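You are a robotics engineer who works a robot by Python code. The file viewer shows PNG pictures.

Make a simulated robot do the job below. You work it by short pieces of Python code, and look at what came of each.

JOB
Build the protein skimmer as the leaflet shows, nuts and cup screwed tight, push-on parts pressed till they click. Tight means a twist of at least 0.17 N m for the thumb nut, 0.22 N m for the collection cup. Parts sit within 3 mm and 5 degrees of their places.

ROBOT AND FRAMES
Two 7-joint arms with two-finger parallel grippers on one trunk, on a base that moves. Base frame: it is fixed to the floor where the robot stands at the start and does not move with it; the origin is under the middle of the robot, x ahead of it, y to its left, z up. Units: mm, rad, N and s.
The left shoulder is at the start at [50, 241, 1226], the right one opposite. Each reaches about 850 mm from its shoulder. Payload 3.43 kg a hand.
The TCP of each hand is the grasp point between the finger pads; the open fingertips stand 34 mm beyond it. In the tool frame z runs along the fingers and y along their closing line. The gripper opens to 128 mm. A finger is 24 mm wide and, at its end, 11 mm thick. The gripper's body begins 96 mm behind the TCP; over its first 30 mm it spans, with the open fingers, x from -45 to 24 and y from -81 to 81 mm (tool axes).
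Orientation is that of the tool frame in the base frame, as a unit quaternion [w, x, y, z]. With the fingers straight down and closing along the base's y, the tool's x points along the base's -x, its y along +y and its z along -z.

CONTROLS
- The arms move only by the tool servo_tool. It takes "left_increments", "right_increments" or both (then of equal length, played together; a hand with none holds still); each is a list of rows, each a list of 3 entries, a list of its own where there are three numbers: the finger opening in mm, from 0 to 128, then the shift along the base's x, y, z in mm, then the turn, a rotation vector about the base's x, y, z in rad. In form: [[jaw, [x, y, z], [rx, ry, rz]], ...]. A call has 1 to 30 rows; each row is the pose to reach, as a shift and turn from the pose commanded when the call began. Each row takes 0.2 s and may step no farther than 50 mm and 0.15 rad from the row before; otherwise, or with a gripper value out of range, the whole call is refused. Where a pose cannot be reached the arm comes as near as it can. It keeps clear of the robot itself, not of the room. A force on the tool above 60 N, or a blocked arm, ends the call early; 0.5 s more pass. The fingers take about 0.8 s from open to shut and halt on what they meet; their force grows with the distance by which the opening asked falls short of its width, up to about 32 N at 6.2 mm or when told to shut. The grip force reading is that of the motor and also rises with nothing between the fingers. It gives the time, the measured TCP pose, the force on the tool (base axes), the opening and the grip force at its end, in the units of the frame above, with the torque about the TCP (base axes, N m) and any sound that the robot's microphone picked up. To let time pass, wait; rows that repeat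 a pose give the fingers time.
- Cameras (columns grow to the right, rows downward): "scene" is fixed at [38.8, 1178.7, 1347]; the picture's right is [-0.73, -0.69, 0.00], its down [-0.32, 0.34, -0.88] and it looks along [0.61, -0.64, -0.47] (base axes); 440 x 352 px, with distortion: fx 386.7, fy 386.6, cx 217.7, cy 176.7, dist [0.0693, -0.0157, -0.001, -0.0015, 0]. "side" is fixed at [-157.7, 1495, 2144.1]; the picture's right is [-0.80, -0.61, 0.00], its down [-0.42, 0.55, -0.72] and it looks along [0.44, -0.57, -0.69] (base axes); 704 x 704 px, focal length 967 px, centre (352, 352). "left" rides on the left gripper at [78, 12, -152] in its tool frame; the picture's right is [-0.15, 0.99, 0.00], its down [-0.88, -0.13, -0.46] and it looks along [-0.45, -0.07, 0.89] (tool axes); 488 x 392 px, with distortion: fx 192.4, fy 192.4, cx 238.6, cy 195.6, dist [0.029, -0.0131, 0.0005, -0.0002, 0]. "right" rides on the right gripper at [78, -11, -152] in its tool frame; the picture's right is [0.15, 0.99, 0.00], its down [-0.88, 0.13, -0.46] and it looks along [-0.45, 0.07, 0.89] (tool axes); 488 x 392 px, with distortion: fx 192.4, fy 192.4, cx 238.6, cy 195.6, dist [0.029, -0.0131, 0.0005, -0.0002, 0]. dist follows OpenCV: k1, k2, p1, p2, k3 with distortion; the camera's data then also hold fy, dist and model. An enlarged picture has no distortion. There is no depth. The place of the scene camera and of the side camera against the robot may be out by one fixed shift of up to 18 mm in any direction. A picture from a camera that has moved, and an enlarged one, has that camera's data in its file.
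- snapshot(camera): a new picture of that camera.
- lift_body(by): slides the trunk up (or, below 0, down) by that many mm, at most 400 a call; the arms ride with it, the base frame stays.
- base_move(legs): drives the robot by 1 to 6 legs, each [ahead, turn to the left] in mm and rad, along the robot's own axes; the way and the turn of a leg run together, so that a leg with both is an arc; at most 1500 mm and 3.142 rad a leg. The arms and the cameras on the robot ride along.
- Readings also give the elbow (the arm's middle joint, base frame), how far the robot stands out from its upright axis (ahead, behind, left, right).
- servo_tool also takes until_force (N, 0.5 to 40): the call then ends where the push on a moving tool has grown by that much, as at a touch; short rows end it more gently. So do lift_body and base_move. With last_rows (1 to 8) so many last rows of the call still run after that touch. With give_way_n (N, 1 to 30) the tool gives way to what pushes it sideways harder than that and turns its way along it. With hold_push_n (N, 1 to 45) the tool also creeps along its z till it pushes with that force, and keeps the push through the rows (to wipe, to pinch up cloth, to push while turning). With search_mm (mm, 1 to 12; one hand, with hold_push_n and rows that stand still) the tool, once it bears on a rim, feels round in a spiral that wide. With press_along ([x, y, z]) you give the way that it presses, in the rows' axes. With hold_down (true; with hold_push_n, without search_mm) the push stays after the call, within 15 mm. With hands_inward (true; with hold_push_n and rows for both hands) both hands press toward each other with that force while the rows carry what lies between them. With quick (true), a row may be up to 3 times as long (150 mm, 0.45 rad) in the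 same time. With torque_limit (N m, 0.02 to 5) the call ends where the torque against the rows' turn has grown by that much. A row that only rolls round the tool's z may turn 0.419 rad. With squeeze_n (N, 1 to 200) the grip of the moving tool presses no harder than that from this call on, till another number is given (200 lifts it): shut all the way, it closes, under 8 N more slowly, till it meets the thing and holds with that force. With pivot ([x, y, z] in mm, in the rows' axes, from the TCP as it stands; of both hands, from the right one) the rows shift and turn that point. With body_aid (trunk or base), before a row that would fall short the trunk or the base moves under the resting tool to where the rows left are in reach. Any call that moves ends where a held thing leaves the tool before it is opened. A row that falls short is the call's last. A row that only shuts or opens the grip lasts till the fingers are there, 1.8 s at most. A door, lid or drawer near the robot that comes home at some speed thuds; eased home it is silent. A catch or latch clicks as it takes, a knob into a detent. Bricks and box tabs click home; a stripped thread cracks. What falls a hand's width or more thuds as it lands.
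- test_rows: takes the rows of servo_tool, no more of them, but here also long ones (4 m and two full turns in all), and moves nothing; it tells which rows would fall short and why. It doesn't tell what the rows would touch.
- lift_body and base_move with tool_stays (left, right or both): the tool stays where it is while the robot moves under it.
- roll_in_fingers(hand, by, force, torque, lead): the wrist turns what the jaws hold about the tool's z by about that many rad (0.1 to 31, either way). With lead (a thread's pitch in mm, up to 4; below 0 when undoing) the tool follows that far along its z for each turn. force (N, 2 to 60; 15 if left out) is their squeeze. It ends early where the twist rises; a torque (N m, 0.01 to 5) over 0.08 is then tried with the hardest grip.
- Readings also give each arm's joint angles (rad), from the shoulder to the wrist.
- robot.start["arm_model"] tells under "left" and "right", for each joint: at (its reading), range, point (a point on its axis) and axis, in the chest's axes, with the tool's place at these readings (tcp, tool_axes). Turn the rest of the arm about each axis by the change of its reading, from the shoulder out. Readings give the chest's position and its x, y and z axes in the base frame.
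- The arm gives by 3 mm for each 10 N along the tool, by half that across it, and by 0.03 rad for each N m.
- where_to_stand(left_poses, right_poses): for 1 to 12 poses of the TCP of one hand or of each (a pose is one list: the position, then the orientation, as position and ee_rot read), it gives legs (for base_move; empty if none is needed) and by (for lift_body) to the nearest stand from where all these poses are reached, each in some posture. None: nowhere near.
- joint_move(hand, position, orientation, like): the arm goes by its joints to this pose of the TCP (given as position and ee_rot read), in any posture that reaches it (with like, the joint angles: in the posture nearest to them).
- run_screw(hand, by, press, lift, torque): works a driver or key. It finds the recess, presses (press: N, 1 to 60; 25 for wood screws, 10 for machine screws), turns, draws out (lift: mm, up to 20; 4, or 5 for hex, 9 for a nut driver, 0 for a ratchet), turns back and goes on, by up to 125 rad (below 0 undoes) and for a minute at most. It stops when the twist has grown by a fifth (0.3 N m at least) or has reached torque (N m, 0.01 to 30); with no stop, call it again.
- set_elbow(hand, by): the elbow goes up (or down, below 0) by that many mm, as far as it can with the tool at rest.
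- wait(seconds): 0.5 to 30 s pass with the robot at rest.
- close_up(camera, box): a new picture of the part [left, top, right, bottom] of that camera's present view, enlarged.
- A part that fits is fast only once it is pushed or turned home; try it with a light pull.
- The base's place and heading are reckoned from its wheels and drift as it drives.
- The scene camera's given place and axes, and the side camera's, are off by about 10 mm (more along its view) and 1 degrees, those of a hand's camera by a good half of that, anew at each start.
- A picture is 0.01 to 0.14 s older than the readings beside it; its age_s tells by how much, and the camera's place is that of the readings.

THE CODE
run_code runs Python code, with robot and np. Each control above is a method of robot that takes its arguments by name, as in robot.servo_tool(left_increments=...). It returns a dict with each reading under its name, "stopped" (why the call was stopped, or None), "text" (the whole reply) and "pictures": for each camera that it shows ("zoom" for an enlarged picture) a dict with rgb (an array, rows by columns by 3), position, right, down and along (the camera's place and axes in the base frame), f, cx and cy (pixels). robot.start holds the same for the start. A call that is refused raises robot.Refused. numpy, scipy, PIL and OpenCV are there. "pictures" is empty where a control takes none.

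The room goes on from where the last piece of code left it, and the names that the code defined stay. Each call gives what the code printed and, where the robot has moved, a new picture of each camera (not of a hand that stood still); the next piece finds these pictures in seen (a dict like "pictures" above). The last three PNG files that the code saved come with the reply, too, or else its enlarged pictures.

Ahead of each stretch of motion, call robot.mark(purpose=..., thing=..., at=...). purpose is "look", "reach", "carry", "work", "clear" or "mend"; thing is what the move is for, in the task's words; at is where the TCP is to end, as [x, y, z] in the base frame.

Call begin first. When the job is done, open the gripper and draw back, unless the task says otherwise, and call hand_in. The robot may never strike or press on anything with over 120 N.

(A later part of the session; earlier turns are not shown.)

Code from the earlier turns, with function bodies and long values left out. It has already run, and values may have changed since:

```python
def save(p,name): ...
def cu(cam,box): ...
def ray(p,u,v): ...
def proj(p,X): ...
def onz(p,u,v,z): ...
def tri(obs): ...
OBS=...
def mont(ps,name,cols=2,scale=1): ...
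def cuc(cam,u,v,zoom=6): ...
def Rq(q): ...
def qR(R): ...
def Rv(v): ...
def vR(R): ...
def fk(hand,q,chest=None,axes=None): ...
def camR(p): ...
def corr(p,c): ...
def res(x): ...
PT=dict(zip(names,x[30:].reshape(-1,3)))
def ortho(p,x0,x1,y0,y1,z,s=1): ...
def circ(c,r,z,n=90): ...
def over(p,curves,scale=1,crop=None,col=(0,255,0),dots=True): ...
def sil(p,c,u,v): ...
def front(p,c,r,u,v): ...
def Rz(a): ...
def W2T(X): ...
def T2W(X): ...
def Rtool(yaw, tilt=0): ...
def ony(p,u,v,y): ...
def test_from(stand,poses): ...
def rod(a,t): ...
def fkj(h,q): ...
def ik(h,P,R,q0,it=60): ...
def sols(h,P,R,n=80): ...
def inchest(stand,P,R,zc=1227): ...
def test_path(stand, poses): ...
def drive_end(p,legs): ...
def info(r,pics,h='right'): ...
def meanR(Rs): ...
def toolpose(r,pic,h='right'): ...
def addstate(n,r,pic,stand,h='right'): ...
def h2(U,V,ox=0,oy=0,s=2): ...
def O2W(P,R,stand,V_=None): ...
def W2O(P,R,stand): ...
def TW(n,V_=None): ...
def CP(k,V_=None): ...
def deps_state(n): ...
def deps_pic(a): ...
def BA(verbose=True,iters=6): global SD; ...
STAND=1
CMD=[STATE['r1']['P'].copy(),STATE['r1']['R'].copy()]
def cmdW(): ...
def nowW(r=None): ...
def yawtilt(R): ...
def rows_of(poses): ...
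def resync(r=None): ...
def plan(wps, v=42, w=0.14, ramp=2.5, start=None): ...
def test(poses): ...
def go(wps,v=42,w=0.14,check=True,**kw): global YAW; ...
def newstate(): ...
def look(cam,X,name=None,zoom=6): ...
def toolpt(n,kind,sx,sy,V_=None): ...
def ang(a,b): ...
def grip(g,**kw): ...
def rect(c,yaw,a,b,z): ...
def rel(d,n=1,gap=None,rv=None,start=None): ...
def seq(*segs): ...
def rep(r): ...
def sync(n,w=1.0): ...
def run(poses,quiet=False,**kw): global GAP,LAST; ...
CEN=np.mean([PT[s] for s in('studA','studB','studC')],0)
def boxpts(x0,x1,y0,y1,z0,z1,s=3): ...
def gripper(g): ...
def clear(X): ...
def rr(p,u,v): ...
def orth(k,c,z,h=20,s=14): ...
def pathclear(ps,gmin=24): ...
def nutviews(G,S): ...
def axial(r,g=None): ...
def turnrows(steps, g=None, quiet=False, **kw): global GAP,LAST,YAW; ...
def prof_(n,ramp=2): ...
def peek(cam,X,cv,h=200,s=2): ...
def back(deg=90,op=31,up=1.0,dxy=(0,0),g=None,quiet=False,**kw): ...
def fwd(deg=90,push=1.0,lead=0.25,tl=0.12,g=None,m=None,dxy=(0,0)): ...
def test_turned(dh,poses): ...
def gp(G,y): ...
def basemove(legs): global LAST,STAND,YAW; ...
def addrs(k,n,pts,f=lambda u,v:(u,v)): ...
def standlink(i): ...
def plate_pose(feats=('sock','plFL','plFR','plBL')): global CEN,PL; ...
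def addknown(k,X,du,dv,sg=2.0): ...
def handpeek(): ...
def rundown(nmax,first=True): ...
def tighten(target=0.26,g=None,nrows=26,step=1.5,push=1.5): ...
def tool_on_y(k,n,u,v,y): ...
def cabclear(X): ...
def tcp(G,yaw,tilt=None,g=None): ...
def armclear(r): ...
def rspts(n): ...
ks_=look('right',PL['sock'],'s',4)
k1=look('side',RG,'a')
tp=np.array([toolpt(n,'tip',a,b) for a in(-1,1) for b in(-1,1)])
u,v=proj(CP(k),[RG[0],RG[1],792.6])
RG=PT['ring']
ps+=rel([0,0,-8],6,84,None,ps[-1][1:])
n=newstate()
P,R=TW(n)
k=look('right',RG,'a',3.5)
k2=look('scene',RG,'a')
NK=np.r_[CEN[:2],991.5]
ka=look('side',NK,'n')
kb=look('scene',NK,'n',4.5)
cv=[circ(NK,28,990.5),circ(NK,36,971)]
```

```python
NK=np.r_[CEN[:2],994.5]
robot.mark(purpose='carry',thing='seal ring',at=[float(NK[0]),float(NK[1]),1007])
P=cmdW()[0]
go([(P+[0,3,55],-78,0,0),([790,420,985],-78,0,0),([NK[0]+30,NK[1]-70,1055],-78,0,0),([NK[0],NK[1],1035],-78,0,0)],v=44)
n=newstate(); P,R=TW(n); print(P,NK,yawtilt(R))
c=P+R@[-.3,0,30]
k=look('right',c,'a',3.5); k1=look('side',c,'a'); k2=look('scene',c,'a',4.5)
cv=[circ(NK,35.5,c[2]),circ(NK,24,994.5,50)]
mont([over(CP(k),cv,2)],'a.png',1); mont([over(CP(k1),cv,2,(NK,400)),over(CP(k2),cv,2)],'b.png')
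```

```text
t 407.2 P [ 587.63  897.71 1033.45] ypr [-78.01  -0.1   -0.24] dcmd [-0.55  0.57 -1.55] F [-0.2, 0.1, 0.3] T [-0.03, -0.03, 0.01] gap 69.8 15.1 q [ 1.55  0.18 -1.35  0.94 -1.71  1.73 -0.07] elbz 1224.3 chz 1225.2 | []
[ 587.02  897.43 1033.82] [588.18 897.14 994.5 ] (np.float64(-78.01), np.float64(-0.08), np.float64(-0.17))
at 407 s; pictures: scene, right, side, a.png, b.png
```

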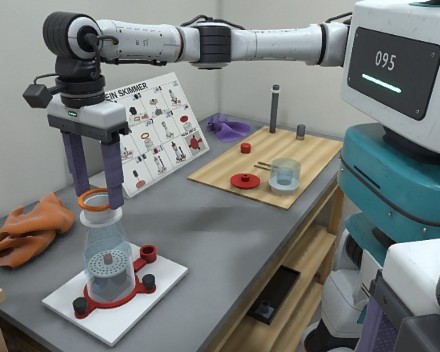

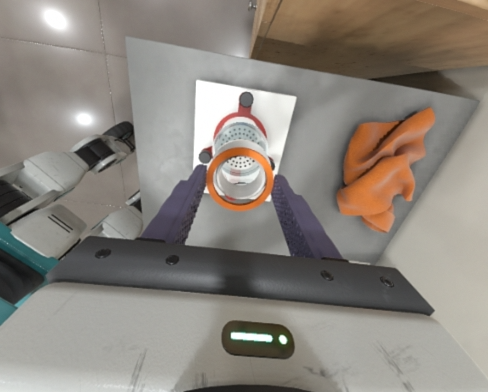

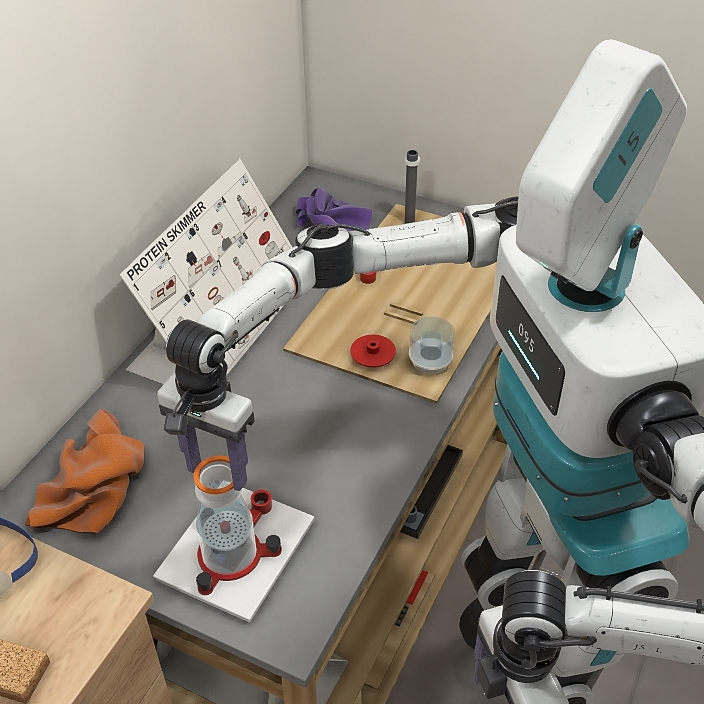

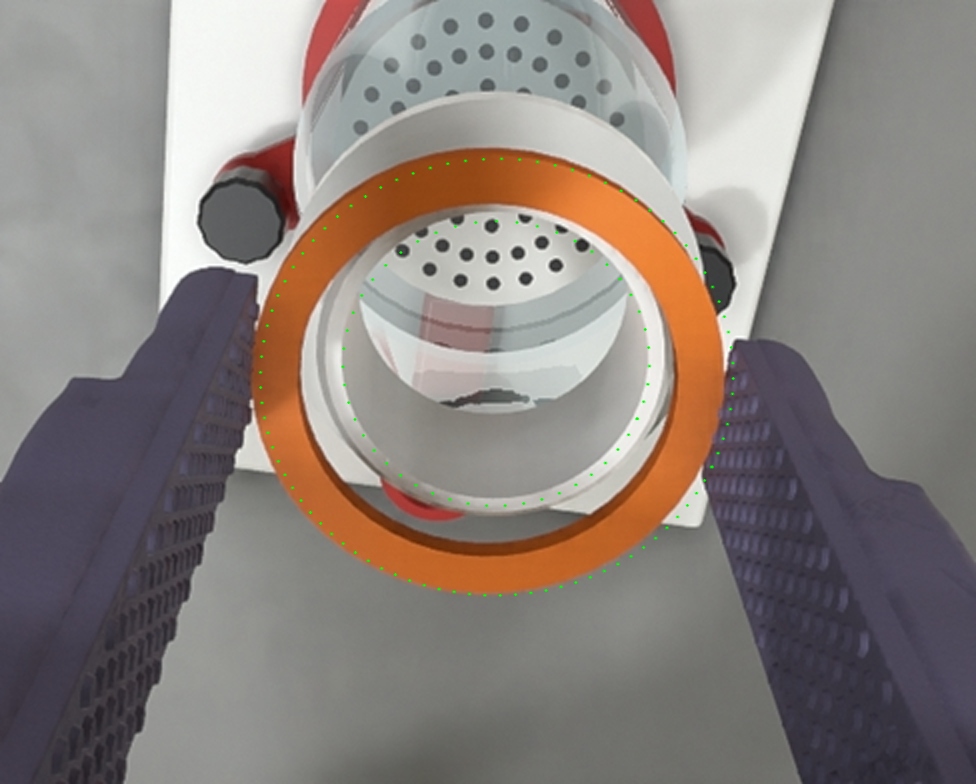

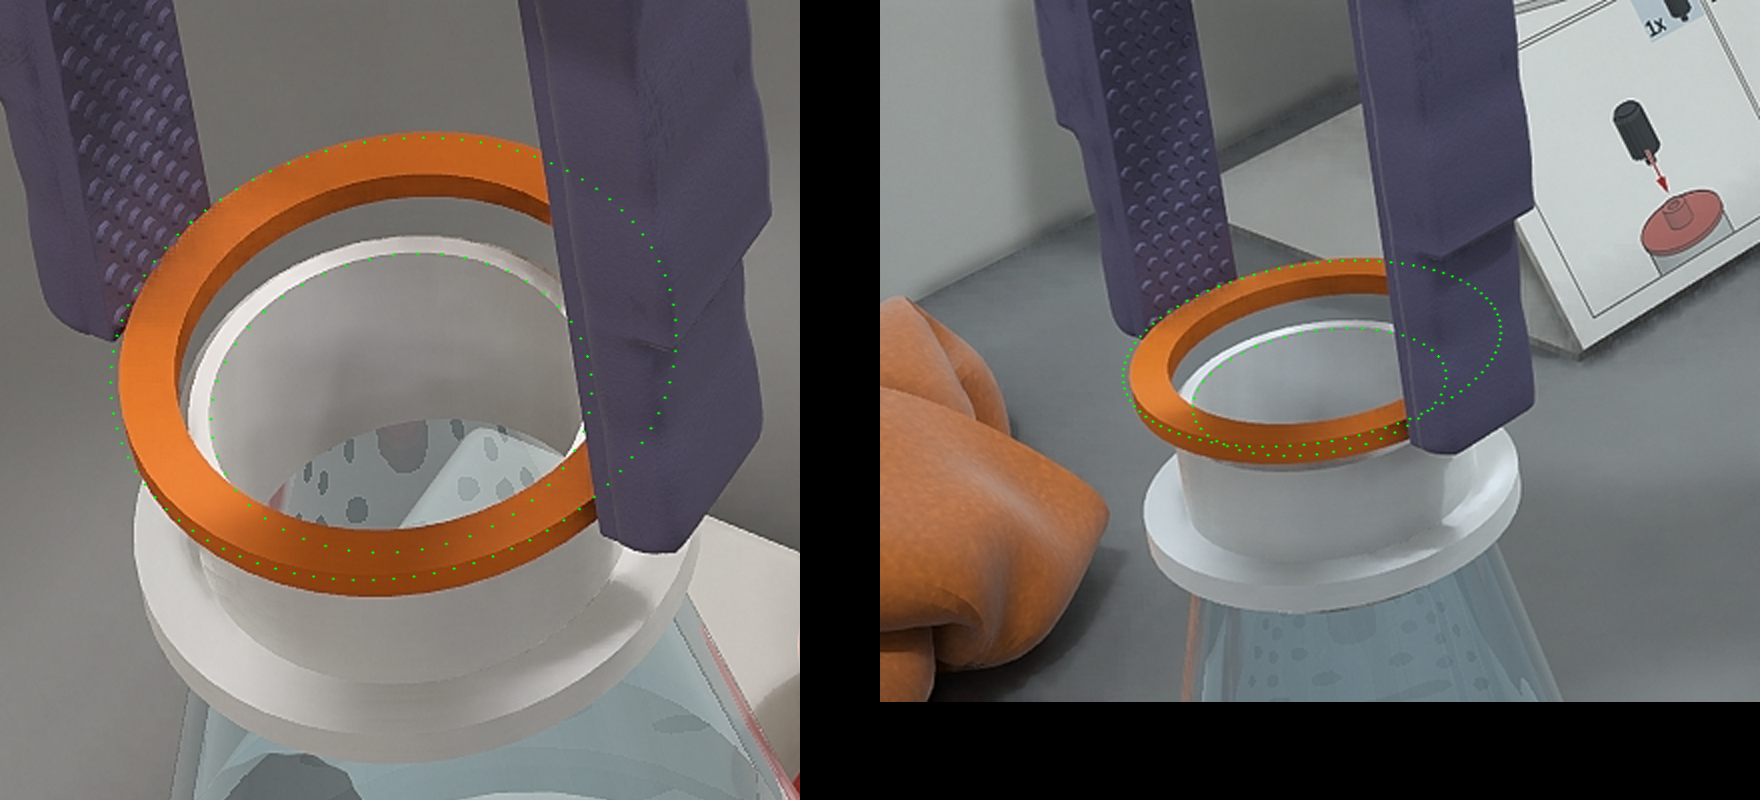

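```python
r=run(seq(([0.5,0.4,-2],1),([0,0,-8],5),([0,0,-18.5],6)),until_force=3)
n=newstate(); P,R=TW(n); print(P,NK,yawtilt(R))
c=P+R@[-.3,0,30]
k=look('right',c,'a',3.5); k1=look('side',c,'a'); k2=look('scene',c,'a',4.5)
cv=[circ(NK,35.5,c[2]),circ(NK,24,994.5,50)]
mont([over(CP(k),cv,2),over(CP(k2),cv,2)],'b.png')
```

```text
t 409.9 P [ 589.36  898.48 1006.99] ypr [-78.01  -0.12  -0.21] dcmd [0.68 0.94 0.49] F [0.9, 0.6, 0.0] T [0.0, -0.02, 0.02] gap 69.8 15.2 q [ 1.51  0.18 -1.37  0.95 -1.73  1.69 -0.07] elbz 1210.2 chz 1225.2 | []
[ 588.77  897.75 1007.14] [588.18 897.14 994.5 ] (np.float64(-78.05), np.float64(-0.09), np.float64(-0.15))
at 410 s; pictures: scene, right, side, b.png
```

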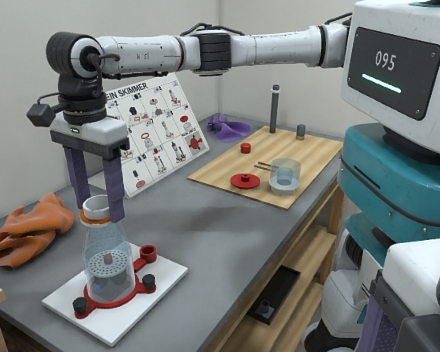

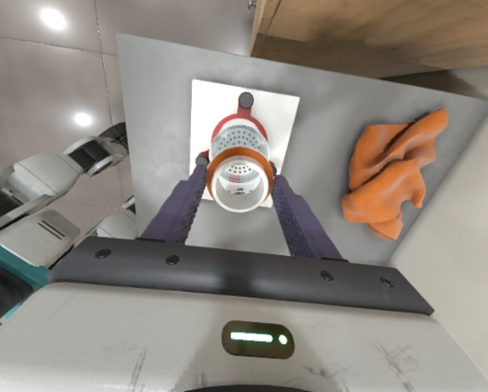

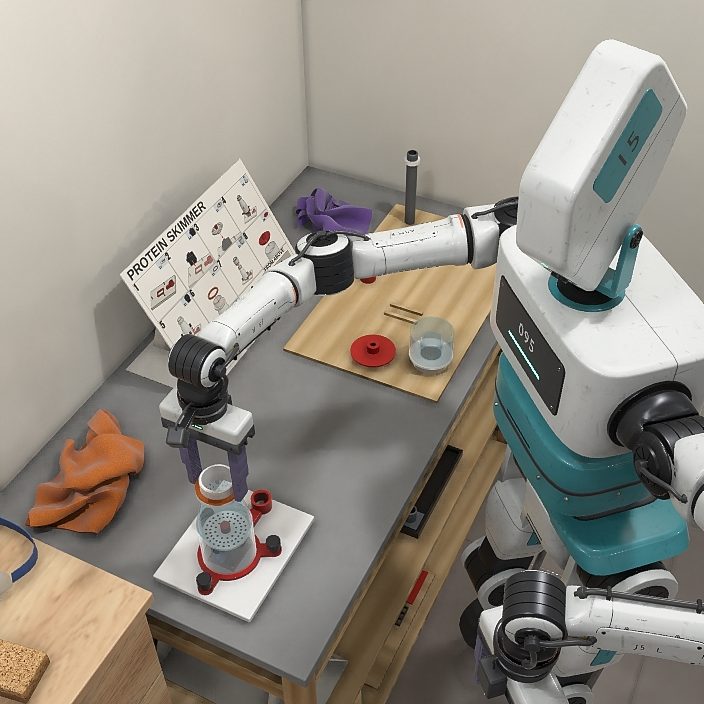

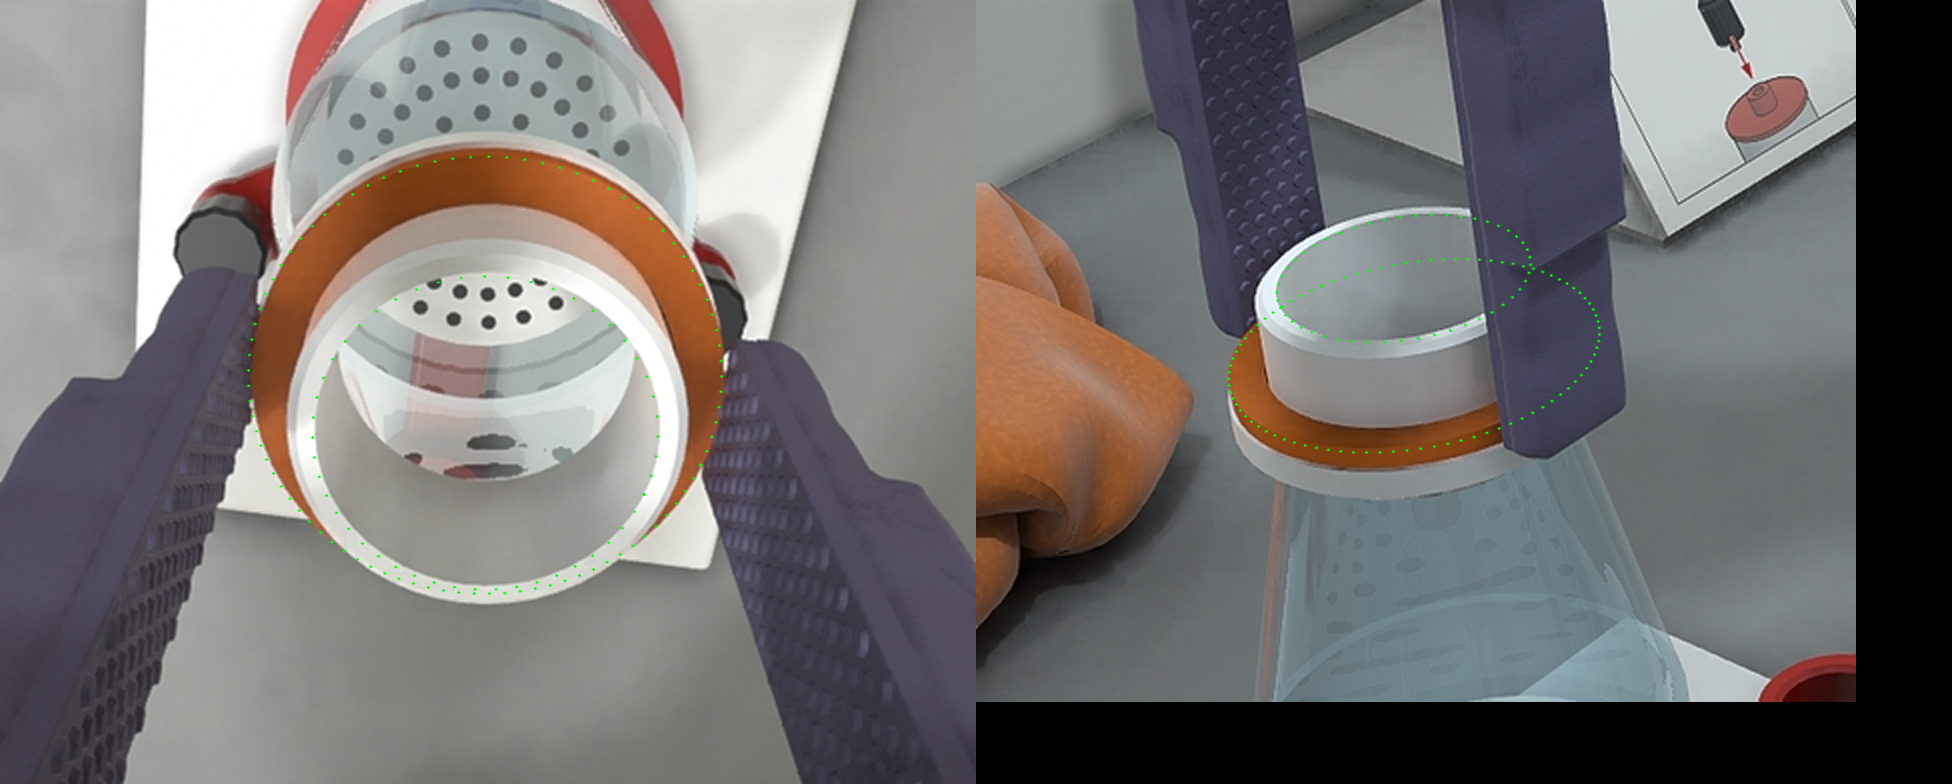

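```python
CU=np.array([583.2,315.0,870.3])
P=cmdW()[0]
wps=[([P[0],P[1]-1,1048],-76,0,90),([610,780,1052],-65,0,100),([625,480,975],-30,0,112),([CU[0],CU[1],918],-15,0,112)]
ps=plan(wps,46,start=(P,-78,0,86))
more=[(0,np.array(p_,float),Rtool(y)) for p_,y in[([CU[0],CU[1],870],-15),([CU[0]+3,CU[1]+5,920],-12),([660,520,1030],20),([NK[0]+15,NK[1]-70,1100],55),([NK[0],NK[1],1060],60)]+[([NK[0],NK[1],1060],y) for y in(0,-70,-140,-215)]]
t_=test(ps[1::2]+[ps[-1]]+more); print(t_)
assert 'every' in t_
robot.mark(purpose='clear',thing='seal ring',at=[float(NK[0]),float(NK[1]),1048])
grip(86,squeeze_n=200)
robot.mark(purpose='reach',thing='collection cup',at=[float(CU[0]),float(CU[1]),870])
go(wps,v=46)
n=newstate(); P,R=TW(n); print(P,CU,yawtilt(R))
k=look('right',CU-[0,0,20],'a',2.4); k1=look('side',CU,'a'); k2=look('scene',CU,'a',5); kb=look('scene',NK,'n',4.5)
cv=[circ(CU,43.8,870.3),circ(CU,43.8,811),PT['lid']]
mont([over(CP(k),cv,2),over(CP(kb),[circ(NK,35.5,977)],2)],'a.png',2); mont([over(CP(k1),cv,1),over(CP(k2),cv,2)],'b.png')
```

```text
right hand would fall short: row 7, 8, 9, 10, 11, 12 (row 7: joint 4 at its end (1 is at the shoulder); short by 75.0 mm and 0.105 rad; another posture of the arm reaches the last pose; with body_aid the robot looks for a place from which the rows are in reach)
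Traceback (most recent call last):
  File "code81", line 8, in <module>
    assert 'every' in t_
           ^^^^^^^^^^^^^
AssertionError
at 410 s; pictures: scene, side
```

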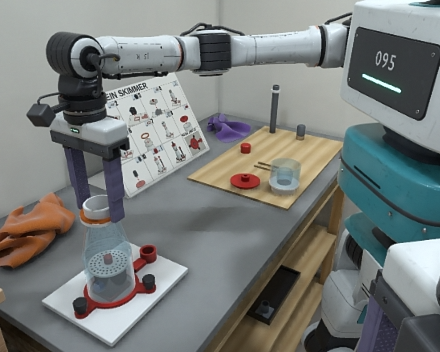

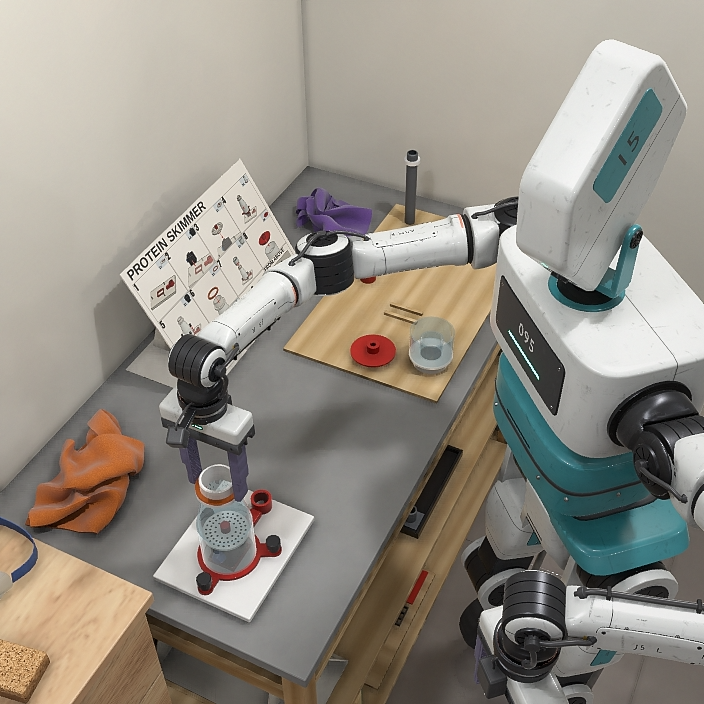

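```python
for q4 in(2.3,2.4,2.5):
    Pp=fkj('right',[1.3,1.8,-1.7,q4,-1.5,1.2,0])[3]; print(q4,np.linalg.norm(Pp[5]-Pp[1]))
GC=np.array([0,0,18.]); Gc=CU-[0,0,16]
P=cmdW()[0]
for TC in(-15,-20,-25):
    wps=[([P[0],P[1]-1,1048],-76,0,90),([610,780,1052],-68,TC*.2,100),([630,480,965],-38,TC*.9,112),(tcp(Gc+[0,0,48],-28,TC,GC),-28,TC,112)]
    ps=plan(wps,46,start=(P,-78,0,86))
    more=[(0,tcp(p_,y,TC,GC),Rtool(y,TC)) for p_,y in[(Gc,-28),(Gc+[3,5,45],-28),([640,520,1010],-28),([NK[0]+10,NK[1]-70,1080],-28),([NK[0],NK[1],1065],-28)]+[([NK[0],NK[1],1045],y) for y in(-28,-70,-110,-150,-190)]]+[(100,np.array([NK[0],NK[1],1060]),Rtool(y)) for y in(-100,-20,55,-20,-100,-160,-215)]
    print(TC,test(ps[2::2]+[ps[-1]]+more))
```

```text
2.3 285.8516354670639
2.4 258.50638348639393
2.5 230.5204749102935
-15 every row is in reach
-20 every row is in reach
-25 every row is in reach
at 410 s; pictures: scene, side
```

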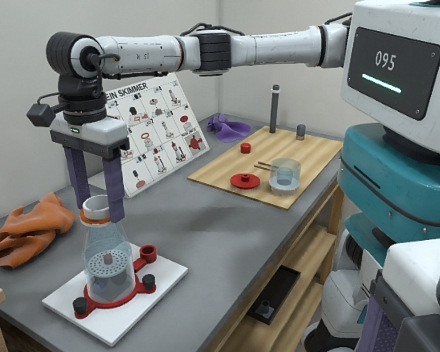

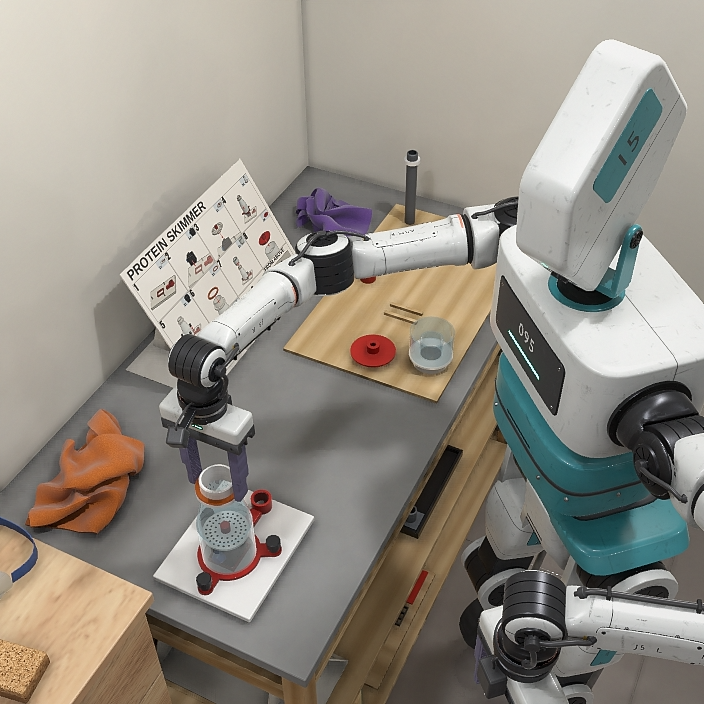

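```python
TC=-18
robot.mark(purpose='clear',thing='seal ring',at=[float(NK[0]),float(NK[1]),1048])
grip(86,squeeze_n=200)
robot.mark(purpose='reach',thing='collection cup',at=tcp(Gc,-28,TC,GC).tolist())
wps=[([P[0],P[1]-1,1048],-76,0,90),([610,780,1052],-68,TC*.2,100),([630,480,965],-38,TC*.9,112),(tcp(Gc+[0,0,48],-28,TC,GC),-28,TC,112)]
go(wps,v=46)
n=newstate(); P,R=TW(n); print(P+R@GC,CU,yawtilt(R))
k=look('right',CU-[0,0,20],'a',2.4); k1=look('side',CU,'a'); k2=look('scene',CU,'a',5); kb=look('scene',NK,'n',4.5)
cv=[circ(CU,43.8,870.3),circ(CU,43.8,811),PT['lid']]
mont([over(CP(k),cv,2),over(CP(kb),[circ(NK,35.5,977)],2)],'a.png',2); mont([over(CP(k1),cv,1),over(CP(k2),cv,2)],'b.png')
```

```text
t 410.7 P [ 589.63  898.38 1006.94] ypr [-78.03  -0.12  -0.21] dcmd [0.95 0.84 0.44] F [0.3, -0.3, 0.1] T [-0.02, -0.03, -0.01] gap 85.8 0.0 q [ 1.51  0.18 -1.37  0.95 -1.73  1.69 -0.07] elbz 1209.6 chz 1225.2 | []
t 414.4 P [588.76 314.4  919.69] ypr [-28.25 -18.27  -0.17] dcmd [0.65 2.01 0.27] F [1.2, 0.3, -1.2] T [0.0, -0.02, -0.01] gap 112.9 0.0 q [ 1.06  2.32 -1.72  2.33 -1.31  1.02 -1.88] elbz 1317.9 chz 1226.0 | []
[583.65 316.97 902.7 ] [583.2 315.  870.3] (np.float64(-28.25), np.float64(-18.23), np.float64(-0.12))
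at 414 s; pictures: scene, right, side, a.png, b.png
```

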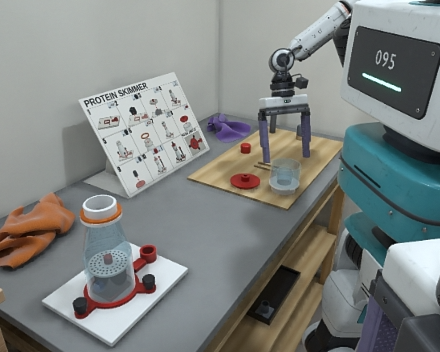

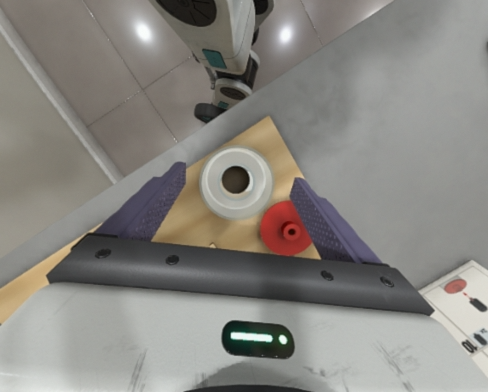

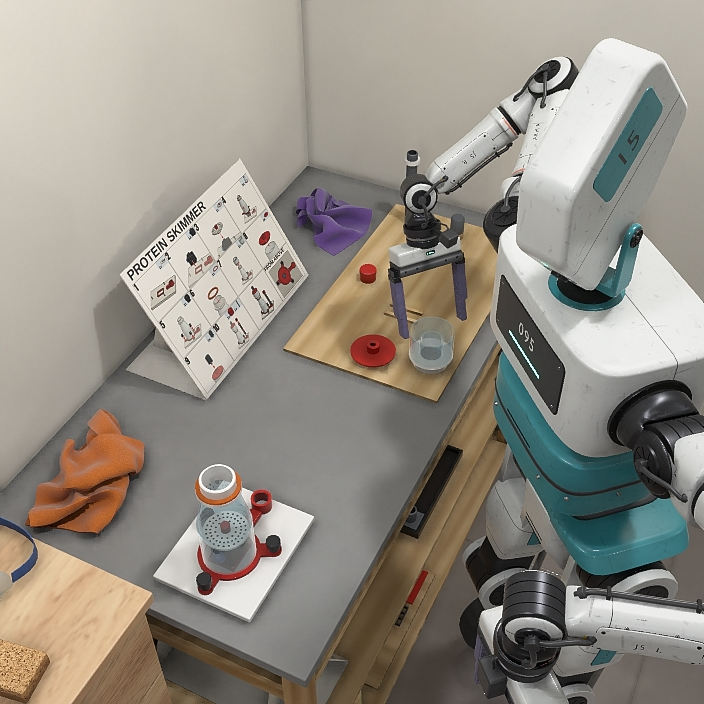

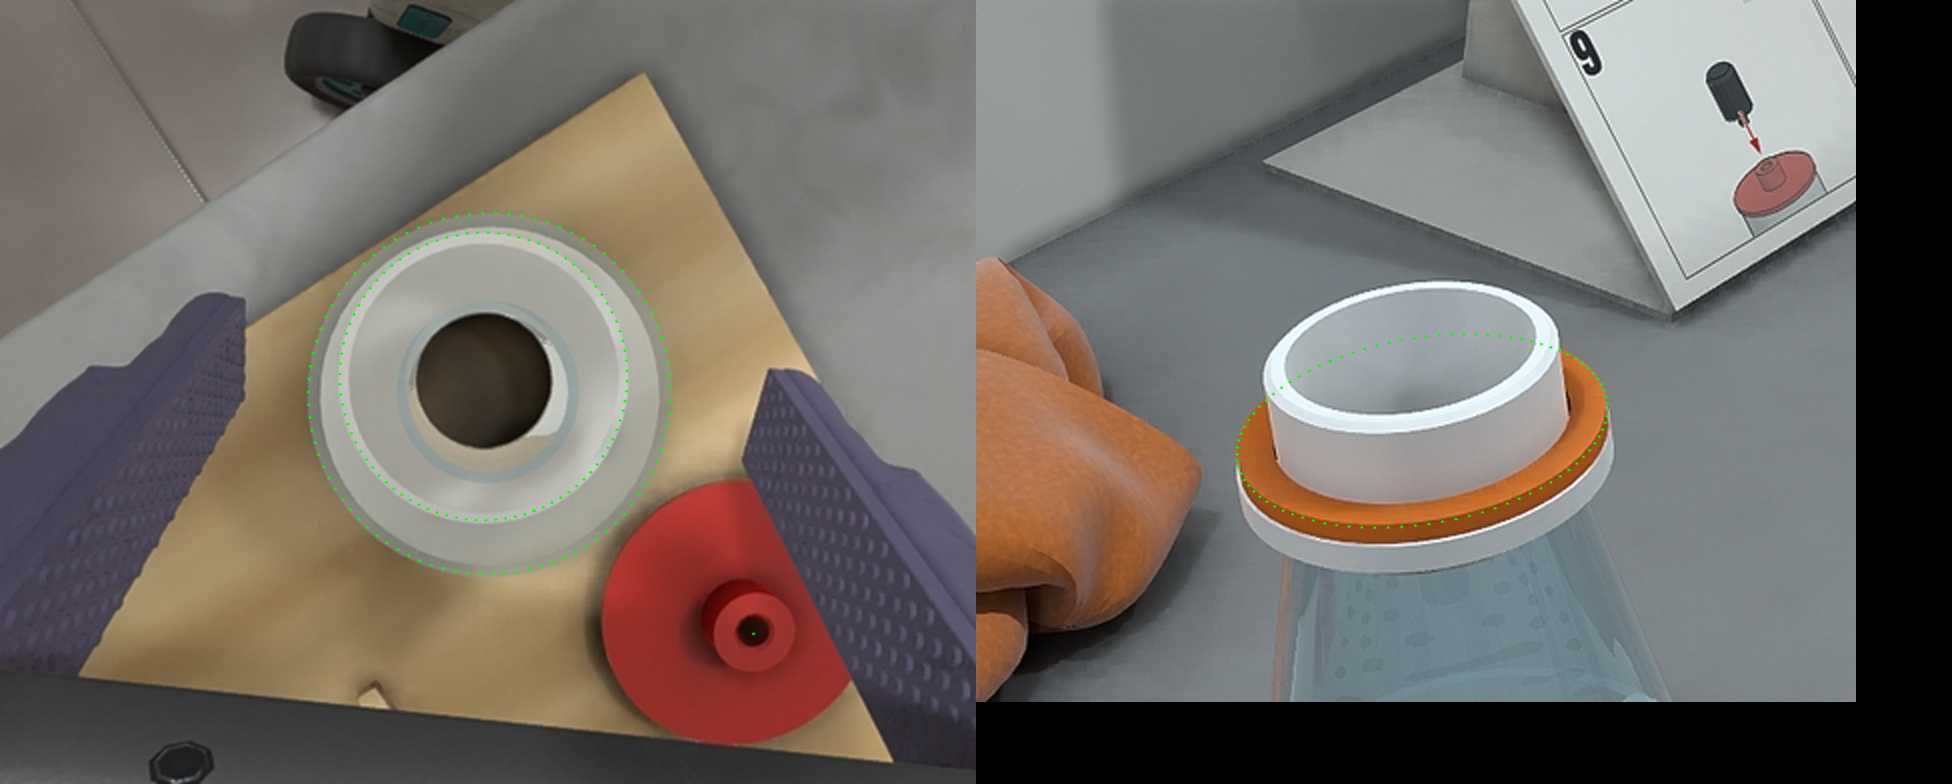

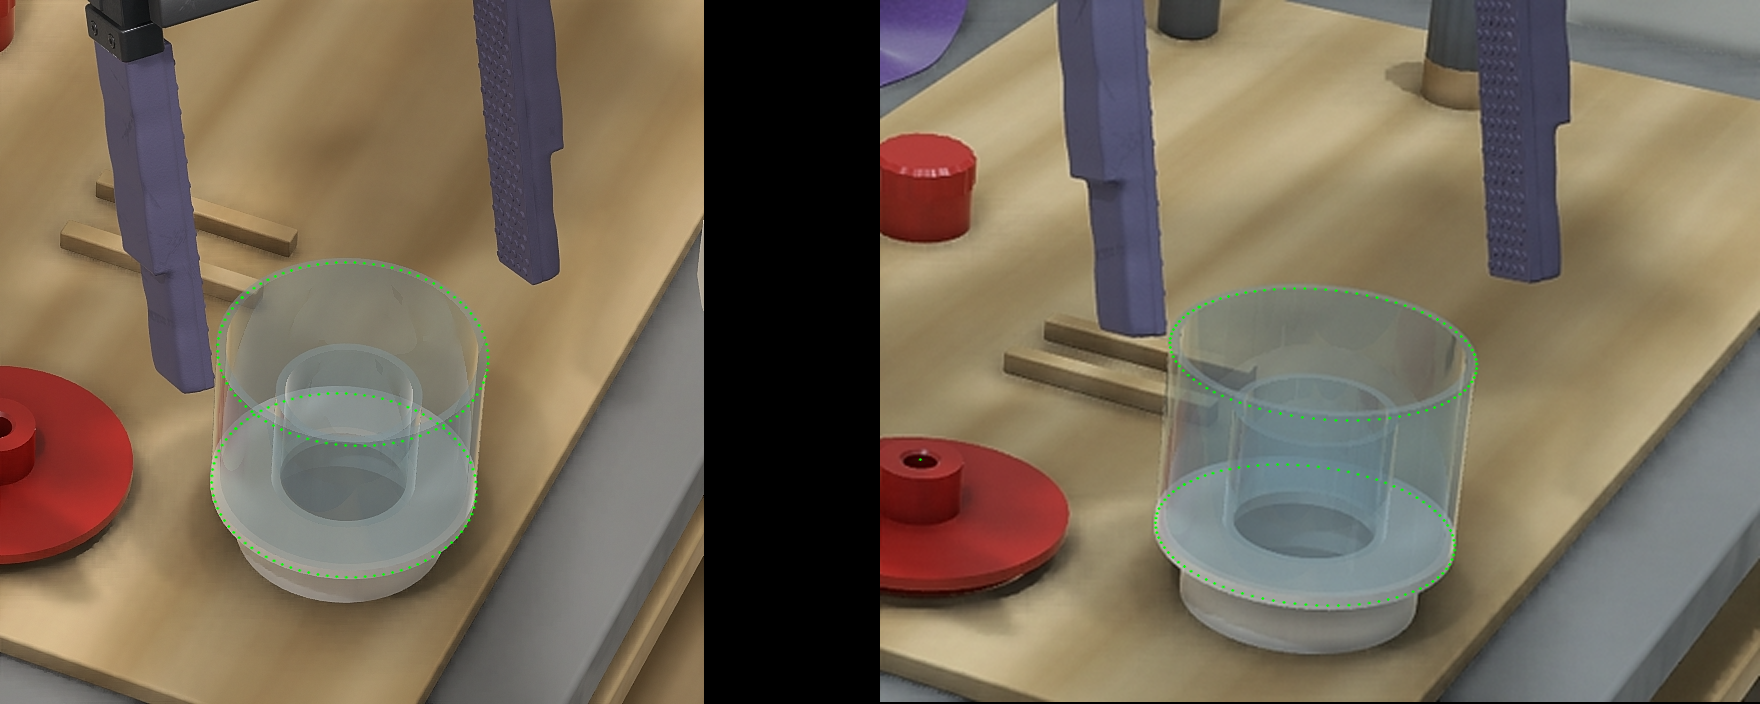

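```python
sync(n,0.7); CU=np.array([583.0,315.1,871.3]); Gc=CU-[0,0,17]
go([(tcp(Gc,-28,TC,GC),-28,TC,104)],v=20,check=False)
r=grip(0)
assert 84<r['right_finger_gap']<90
n=newstate(); P,R=TW(n); GC=R.T@(Gc-P); print(GC,yawtilt(R)); GC[1]=0; AX=R.T@[0,0,1]; TCa=yawtilt(R)[1]
robot.mark(purpose='carry',thing='collection cup',at=tcp([NK[0],NK[1],1045],-28,TC,GC).tolist())
HB=Gc[2]-789.4; print('G above bottom',HB)
sync(n,0.5)
go([(tcp(p_,-28,TC,GC),-28,TC,0) for p_ in [Gc+[4,5,45],[640,520,1010],[NK[0]+12,NK[1]-100,1088],[NK[0],NK[1],994.5+HB+8]]],v=44)
n=newstate(); P,R=TW(n); G=P+R@GC; B=G-HB*(R@AX); print(G,B,NK,R@AX,yawtilt(R))
k=look('right',B,'a',3); k1=look('side',B+[0,0,20],'a'); k2=look('scene',B+[0,0,20],'a',4)
cv=[circ(NK,35,B[2]),circ(NK,44,G[2]+17),circ(NK,24,994.5,50)]
mont([over(CP(k),cv,2)],'a.png',1); mont([over(CP(k1),cv,1),over(CP(k2),cv,2)],'b.png')
```

```text
t 415.7 P [588.54 310.94 869.95] ypr [-27.79 -18.11   0.01] dcmd [ 0.63 -1.55 -1.47] F [-0.6, 0.2, 0.7] T [-0.05, -0.01, 0.01] gap 104.1 0.0 q [ 1.06  2.21 -1.88  2.27 -1.41  0.88 -1.87] elbz 1302.0 chz 1224.4 | []
t 416.9 P [588.76 311.03 870.19] ypr [-27.81 -18.09  -0.1 ] dcmd [ 0.85 -1.46 -1.23] F [0.5, 1.1, -0.5] T [-0.01, 0.0, -0.03] gap 87.3 32.3 q [ 1.06  2.21 -1.88  2.27 -1.41  0.88 -1.86] elbz 1302.0 chz 1224.4 | []
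[ 1.51  0.95 17.21] (np.float64(-27.79), np.float64(-18.06), np.float64(-0.03))
G above bottom 64.89999999999998
t 421.0 P [ 591.75  895.04 1086.25] ypr [-27.82 -18.     0.04] dcmd [-2.4   1.08  2.95] F [-0.4, 0.1, -0.8] T [-0.03, -0.01, 0.0] gap 87.3 32.1 q [ 1.54  0.3  -1.16  0.96 -1.56  1.73 -1.02] elbz 1223.6 chz 1223.5 | []
[ 585.52  897.78 1070.49] [ 585.68  897.84 1005.59] [588.18 897.14 994.5 ] [-0. -0.  1.] (np.float64(-27.84), np.float64(-17.96), np.float64(0.08))
at 421 s; pictures: scene, right, side, a.png, b.png
```

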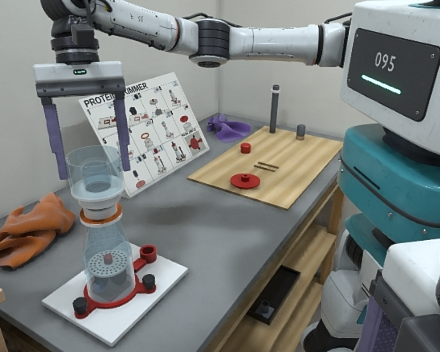

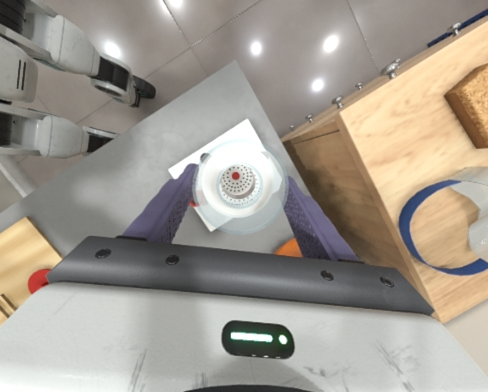

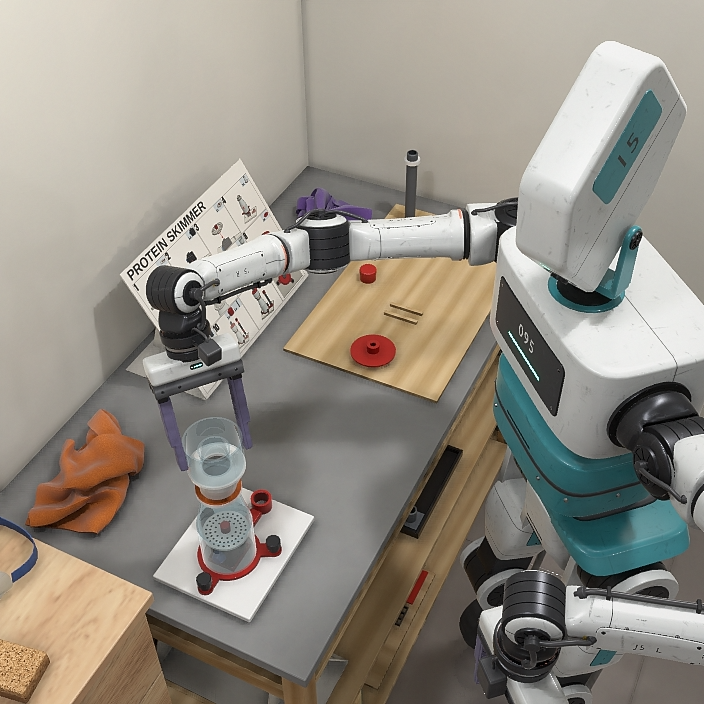

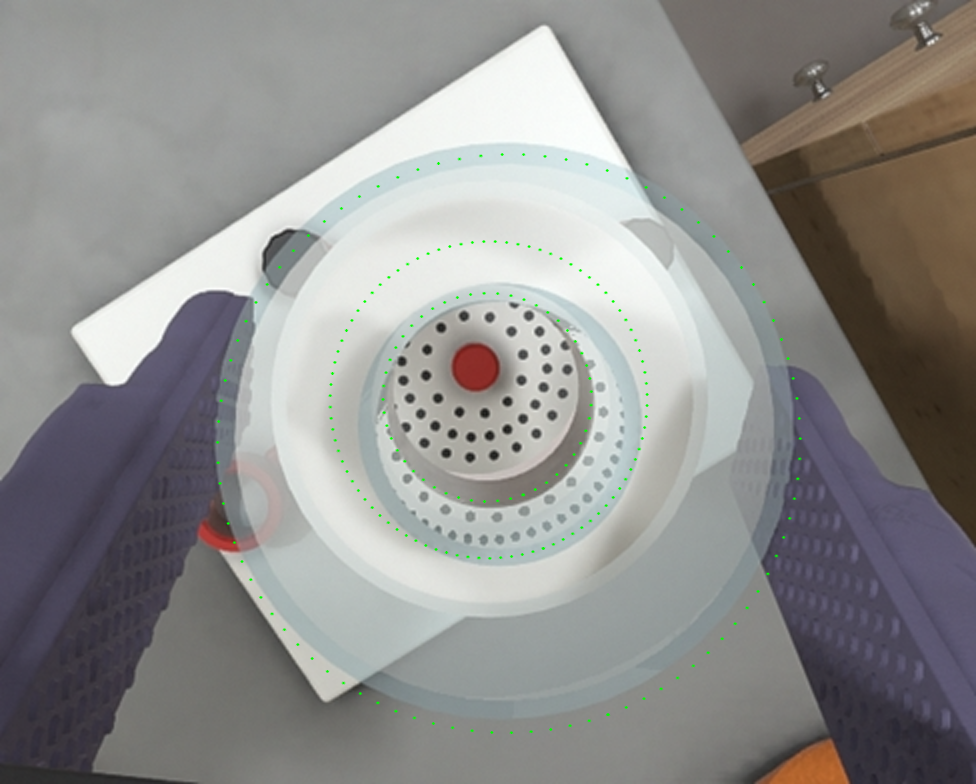

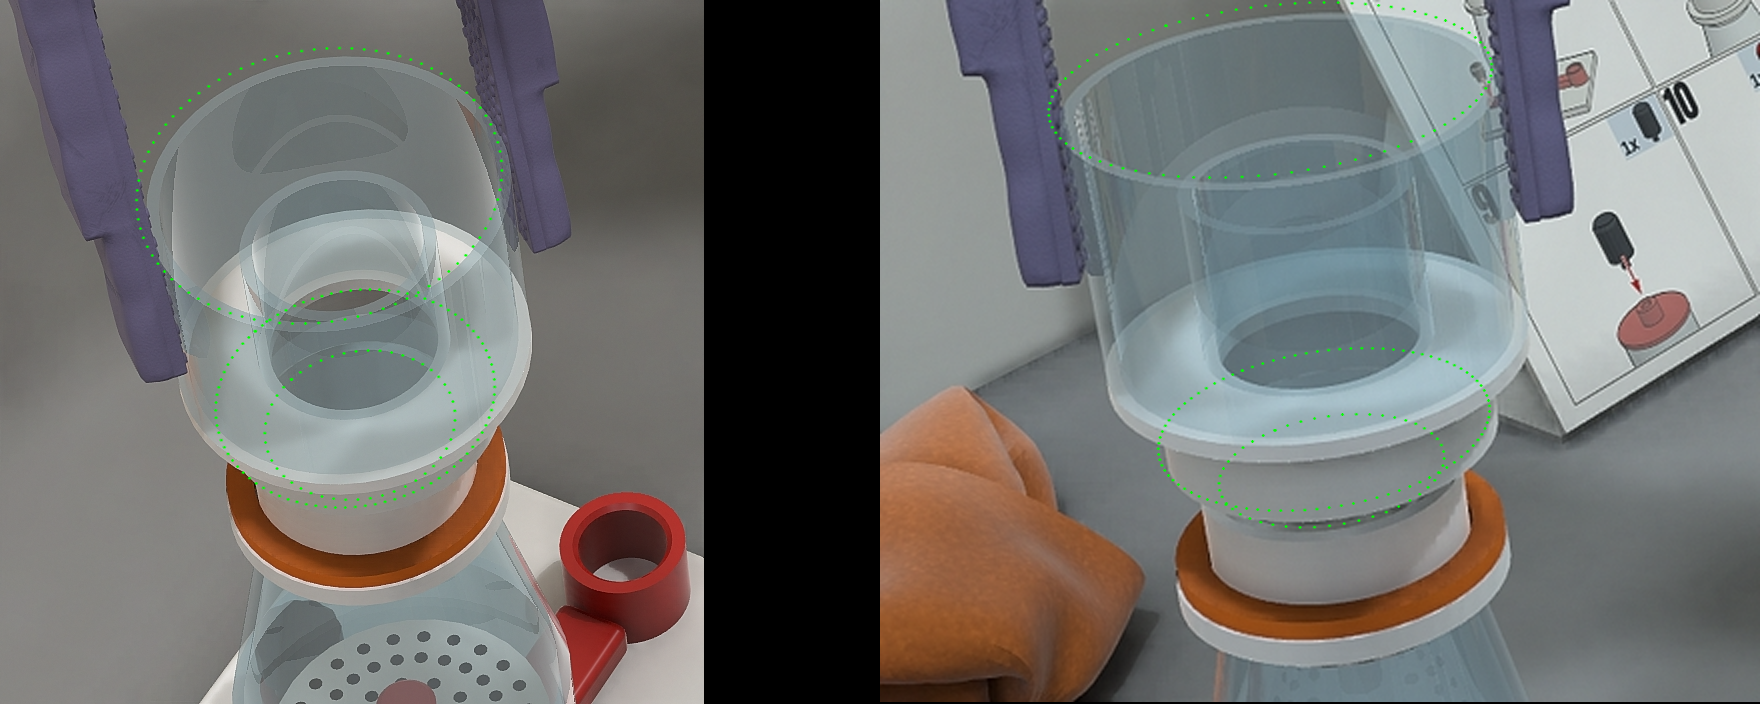

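```python
r=run(seq(([2.4,-0.2,-6],1),([0,0,-22],11)),until_force=4)
n=newstate(); P,R=TW(n); G=P+R@GC; B=G-HB*(R@AX); print(G,B,NK,R@AX,yawtilt(R))
k1=look('side',B+[0,0,20],'a'); k2=look('scene',B+[0,0,20],'a',4)
cv=[circ(NK,35,B[2]),circ(NK,44,G[2]+17)]
mont([over(CP(k1),cv,1),over(CP(k2),cv,2)],'b.png')
```

```text
t 422.6 P [ 595.83  893.81 1075.87] ypr [-27.74 -18.27   0.08] dcmd [-0.72  0.04  0.  ] F [0.2, 1.2, 0.8] T [0.14, 0.15, -0.03] gap 87.3 31.4 q [ 1.52  0.31 -1.16  0.97 -1.56  1.71 -1.03] elbz 1216.2 chz 1223.5 | ["stopped in row 6 (right hand): the force on the tool changed by as much as was asked; the commanded pose now lies on the row's line, as far along as the tool got"]
[ 589.69  896.79 1059.92] [589.6  897.06 995.02] [588.18 897.14 994.5 ] [ 0. -0.  1.] (np.float64(-27.78), np.float64(-18.25), np.float64(0.14))
at 423 s; pictures: scene, right, side, b.png
```

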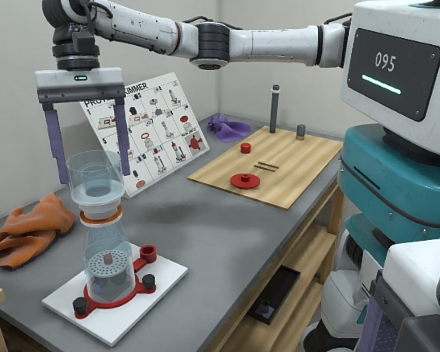

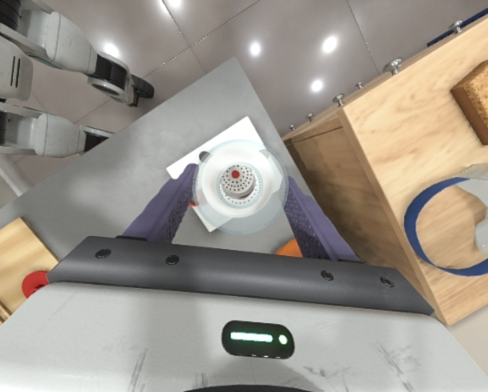

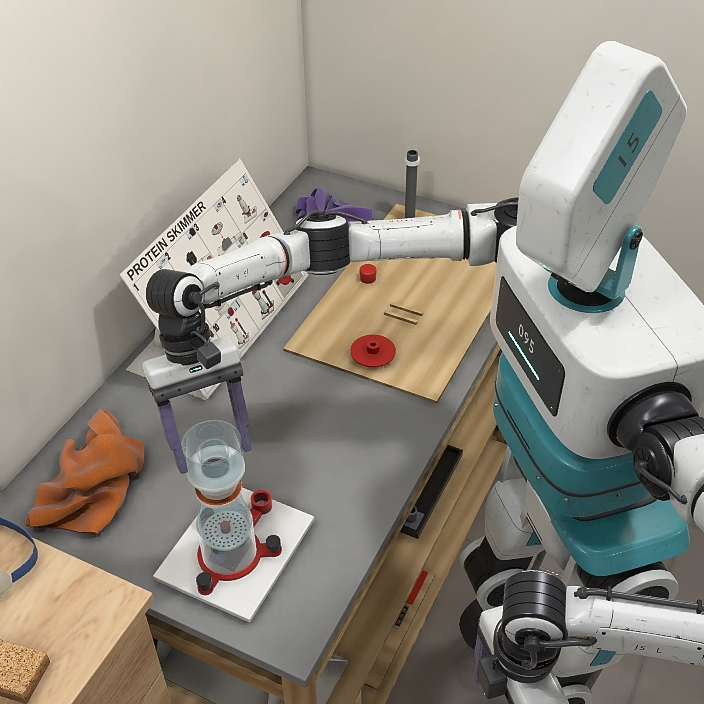

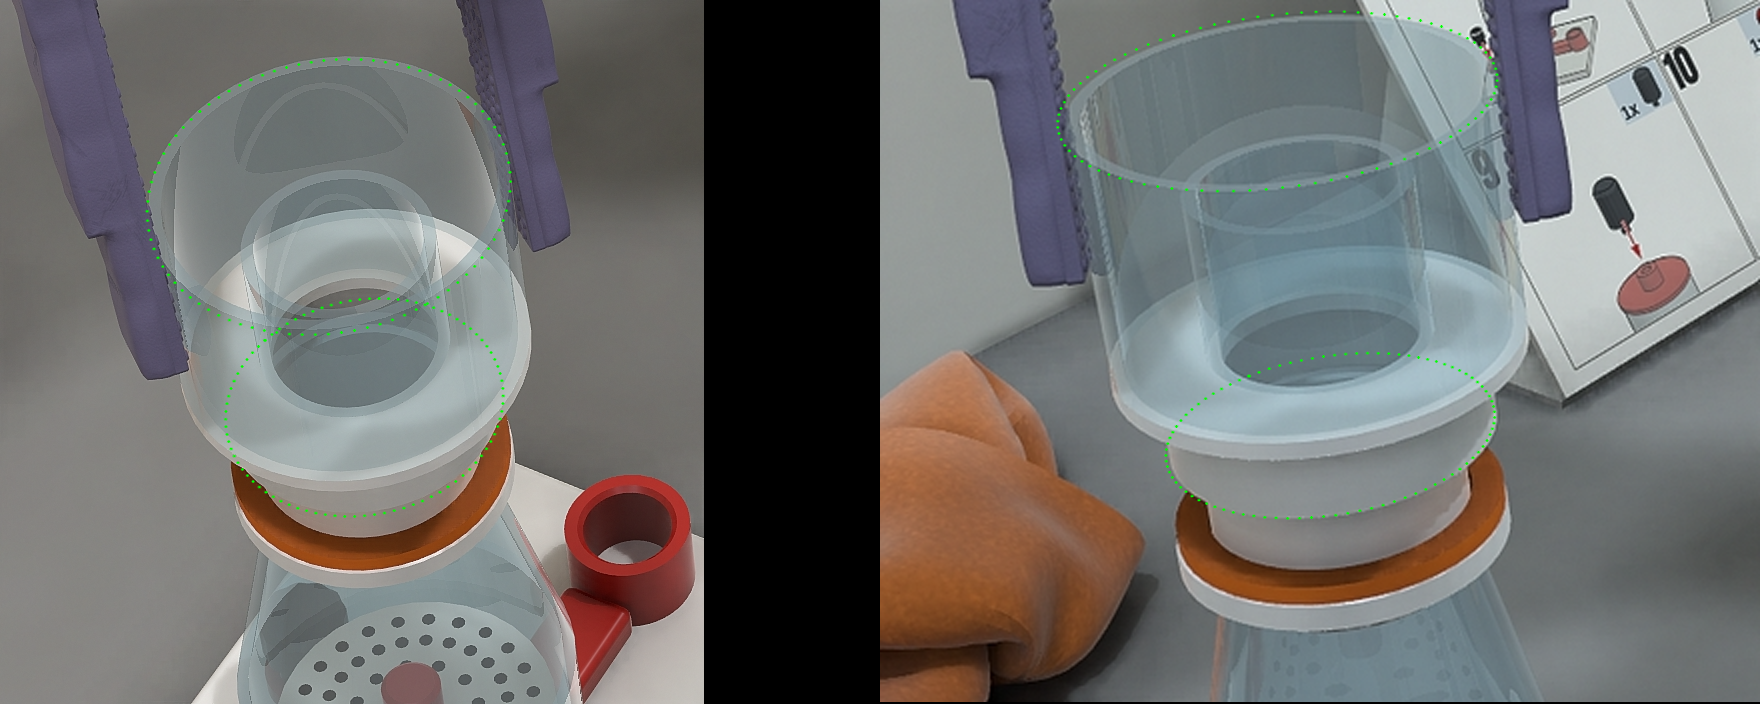

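```python
r=run(seq(([-0.7,0.7,0],1),([0,0,-17],9)),until_force=6)
n=newstate(); P,R=TW(n); G=P+R@GC; B=G-HB*(R@AX); print(G,B,NK,R@AX,yawtilt(R))
k1=look('side',B+[0,0,20],'a'); k2=look('scene',B+[0,0,20],'a',4)
cv=[circ(NK,35,B[2]),circ(NK,44,G[2]+17)]
mont([over(CP(k1),cv,1),over(CP(k2),cv,2)],'b.png')
```

```text
t 425.1 P [ 594.27  896.   1063.26] ypr [-27.74 -18.15  -0.08] dcmd [-1.58  1.53 -0.01] F [-2.0, 2.5, 0.1] T [0.02, 0.05, -0.04] gap 87.3 32.0 q [ 1.5   0.31 -1.17  0.97 -1.57  1.69 -1.03] elbz 1212.5 chz 1223.5 | ["stopped in row 10 (right hand): the force on the tool changed by as much as was asked; the commanded pose now lies on the row's line, as far along as the tool got"]
[ 587.58  899.21 1047.14] [587.53 899.23 982.24] [588.18 897.14 994.5 ] [ 0. -0.  1.] (np.float64(-27.75), np.float64(-18.11), np.float64(-0.04))
at 425 s; pictures: scene, right, side, b.png
```

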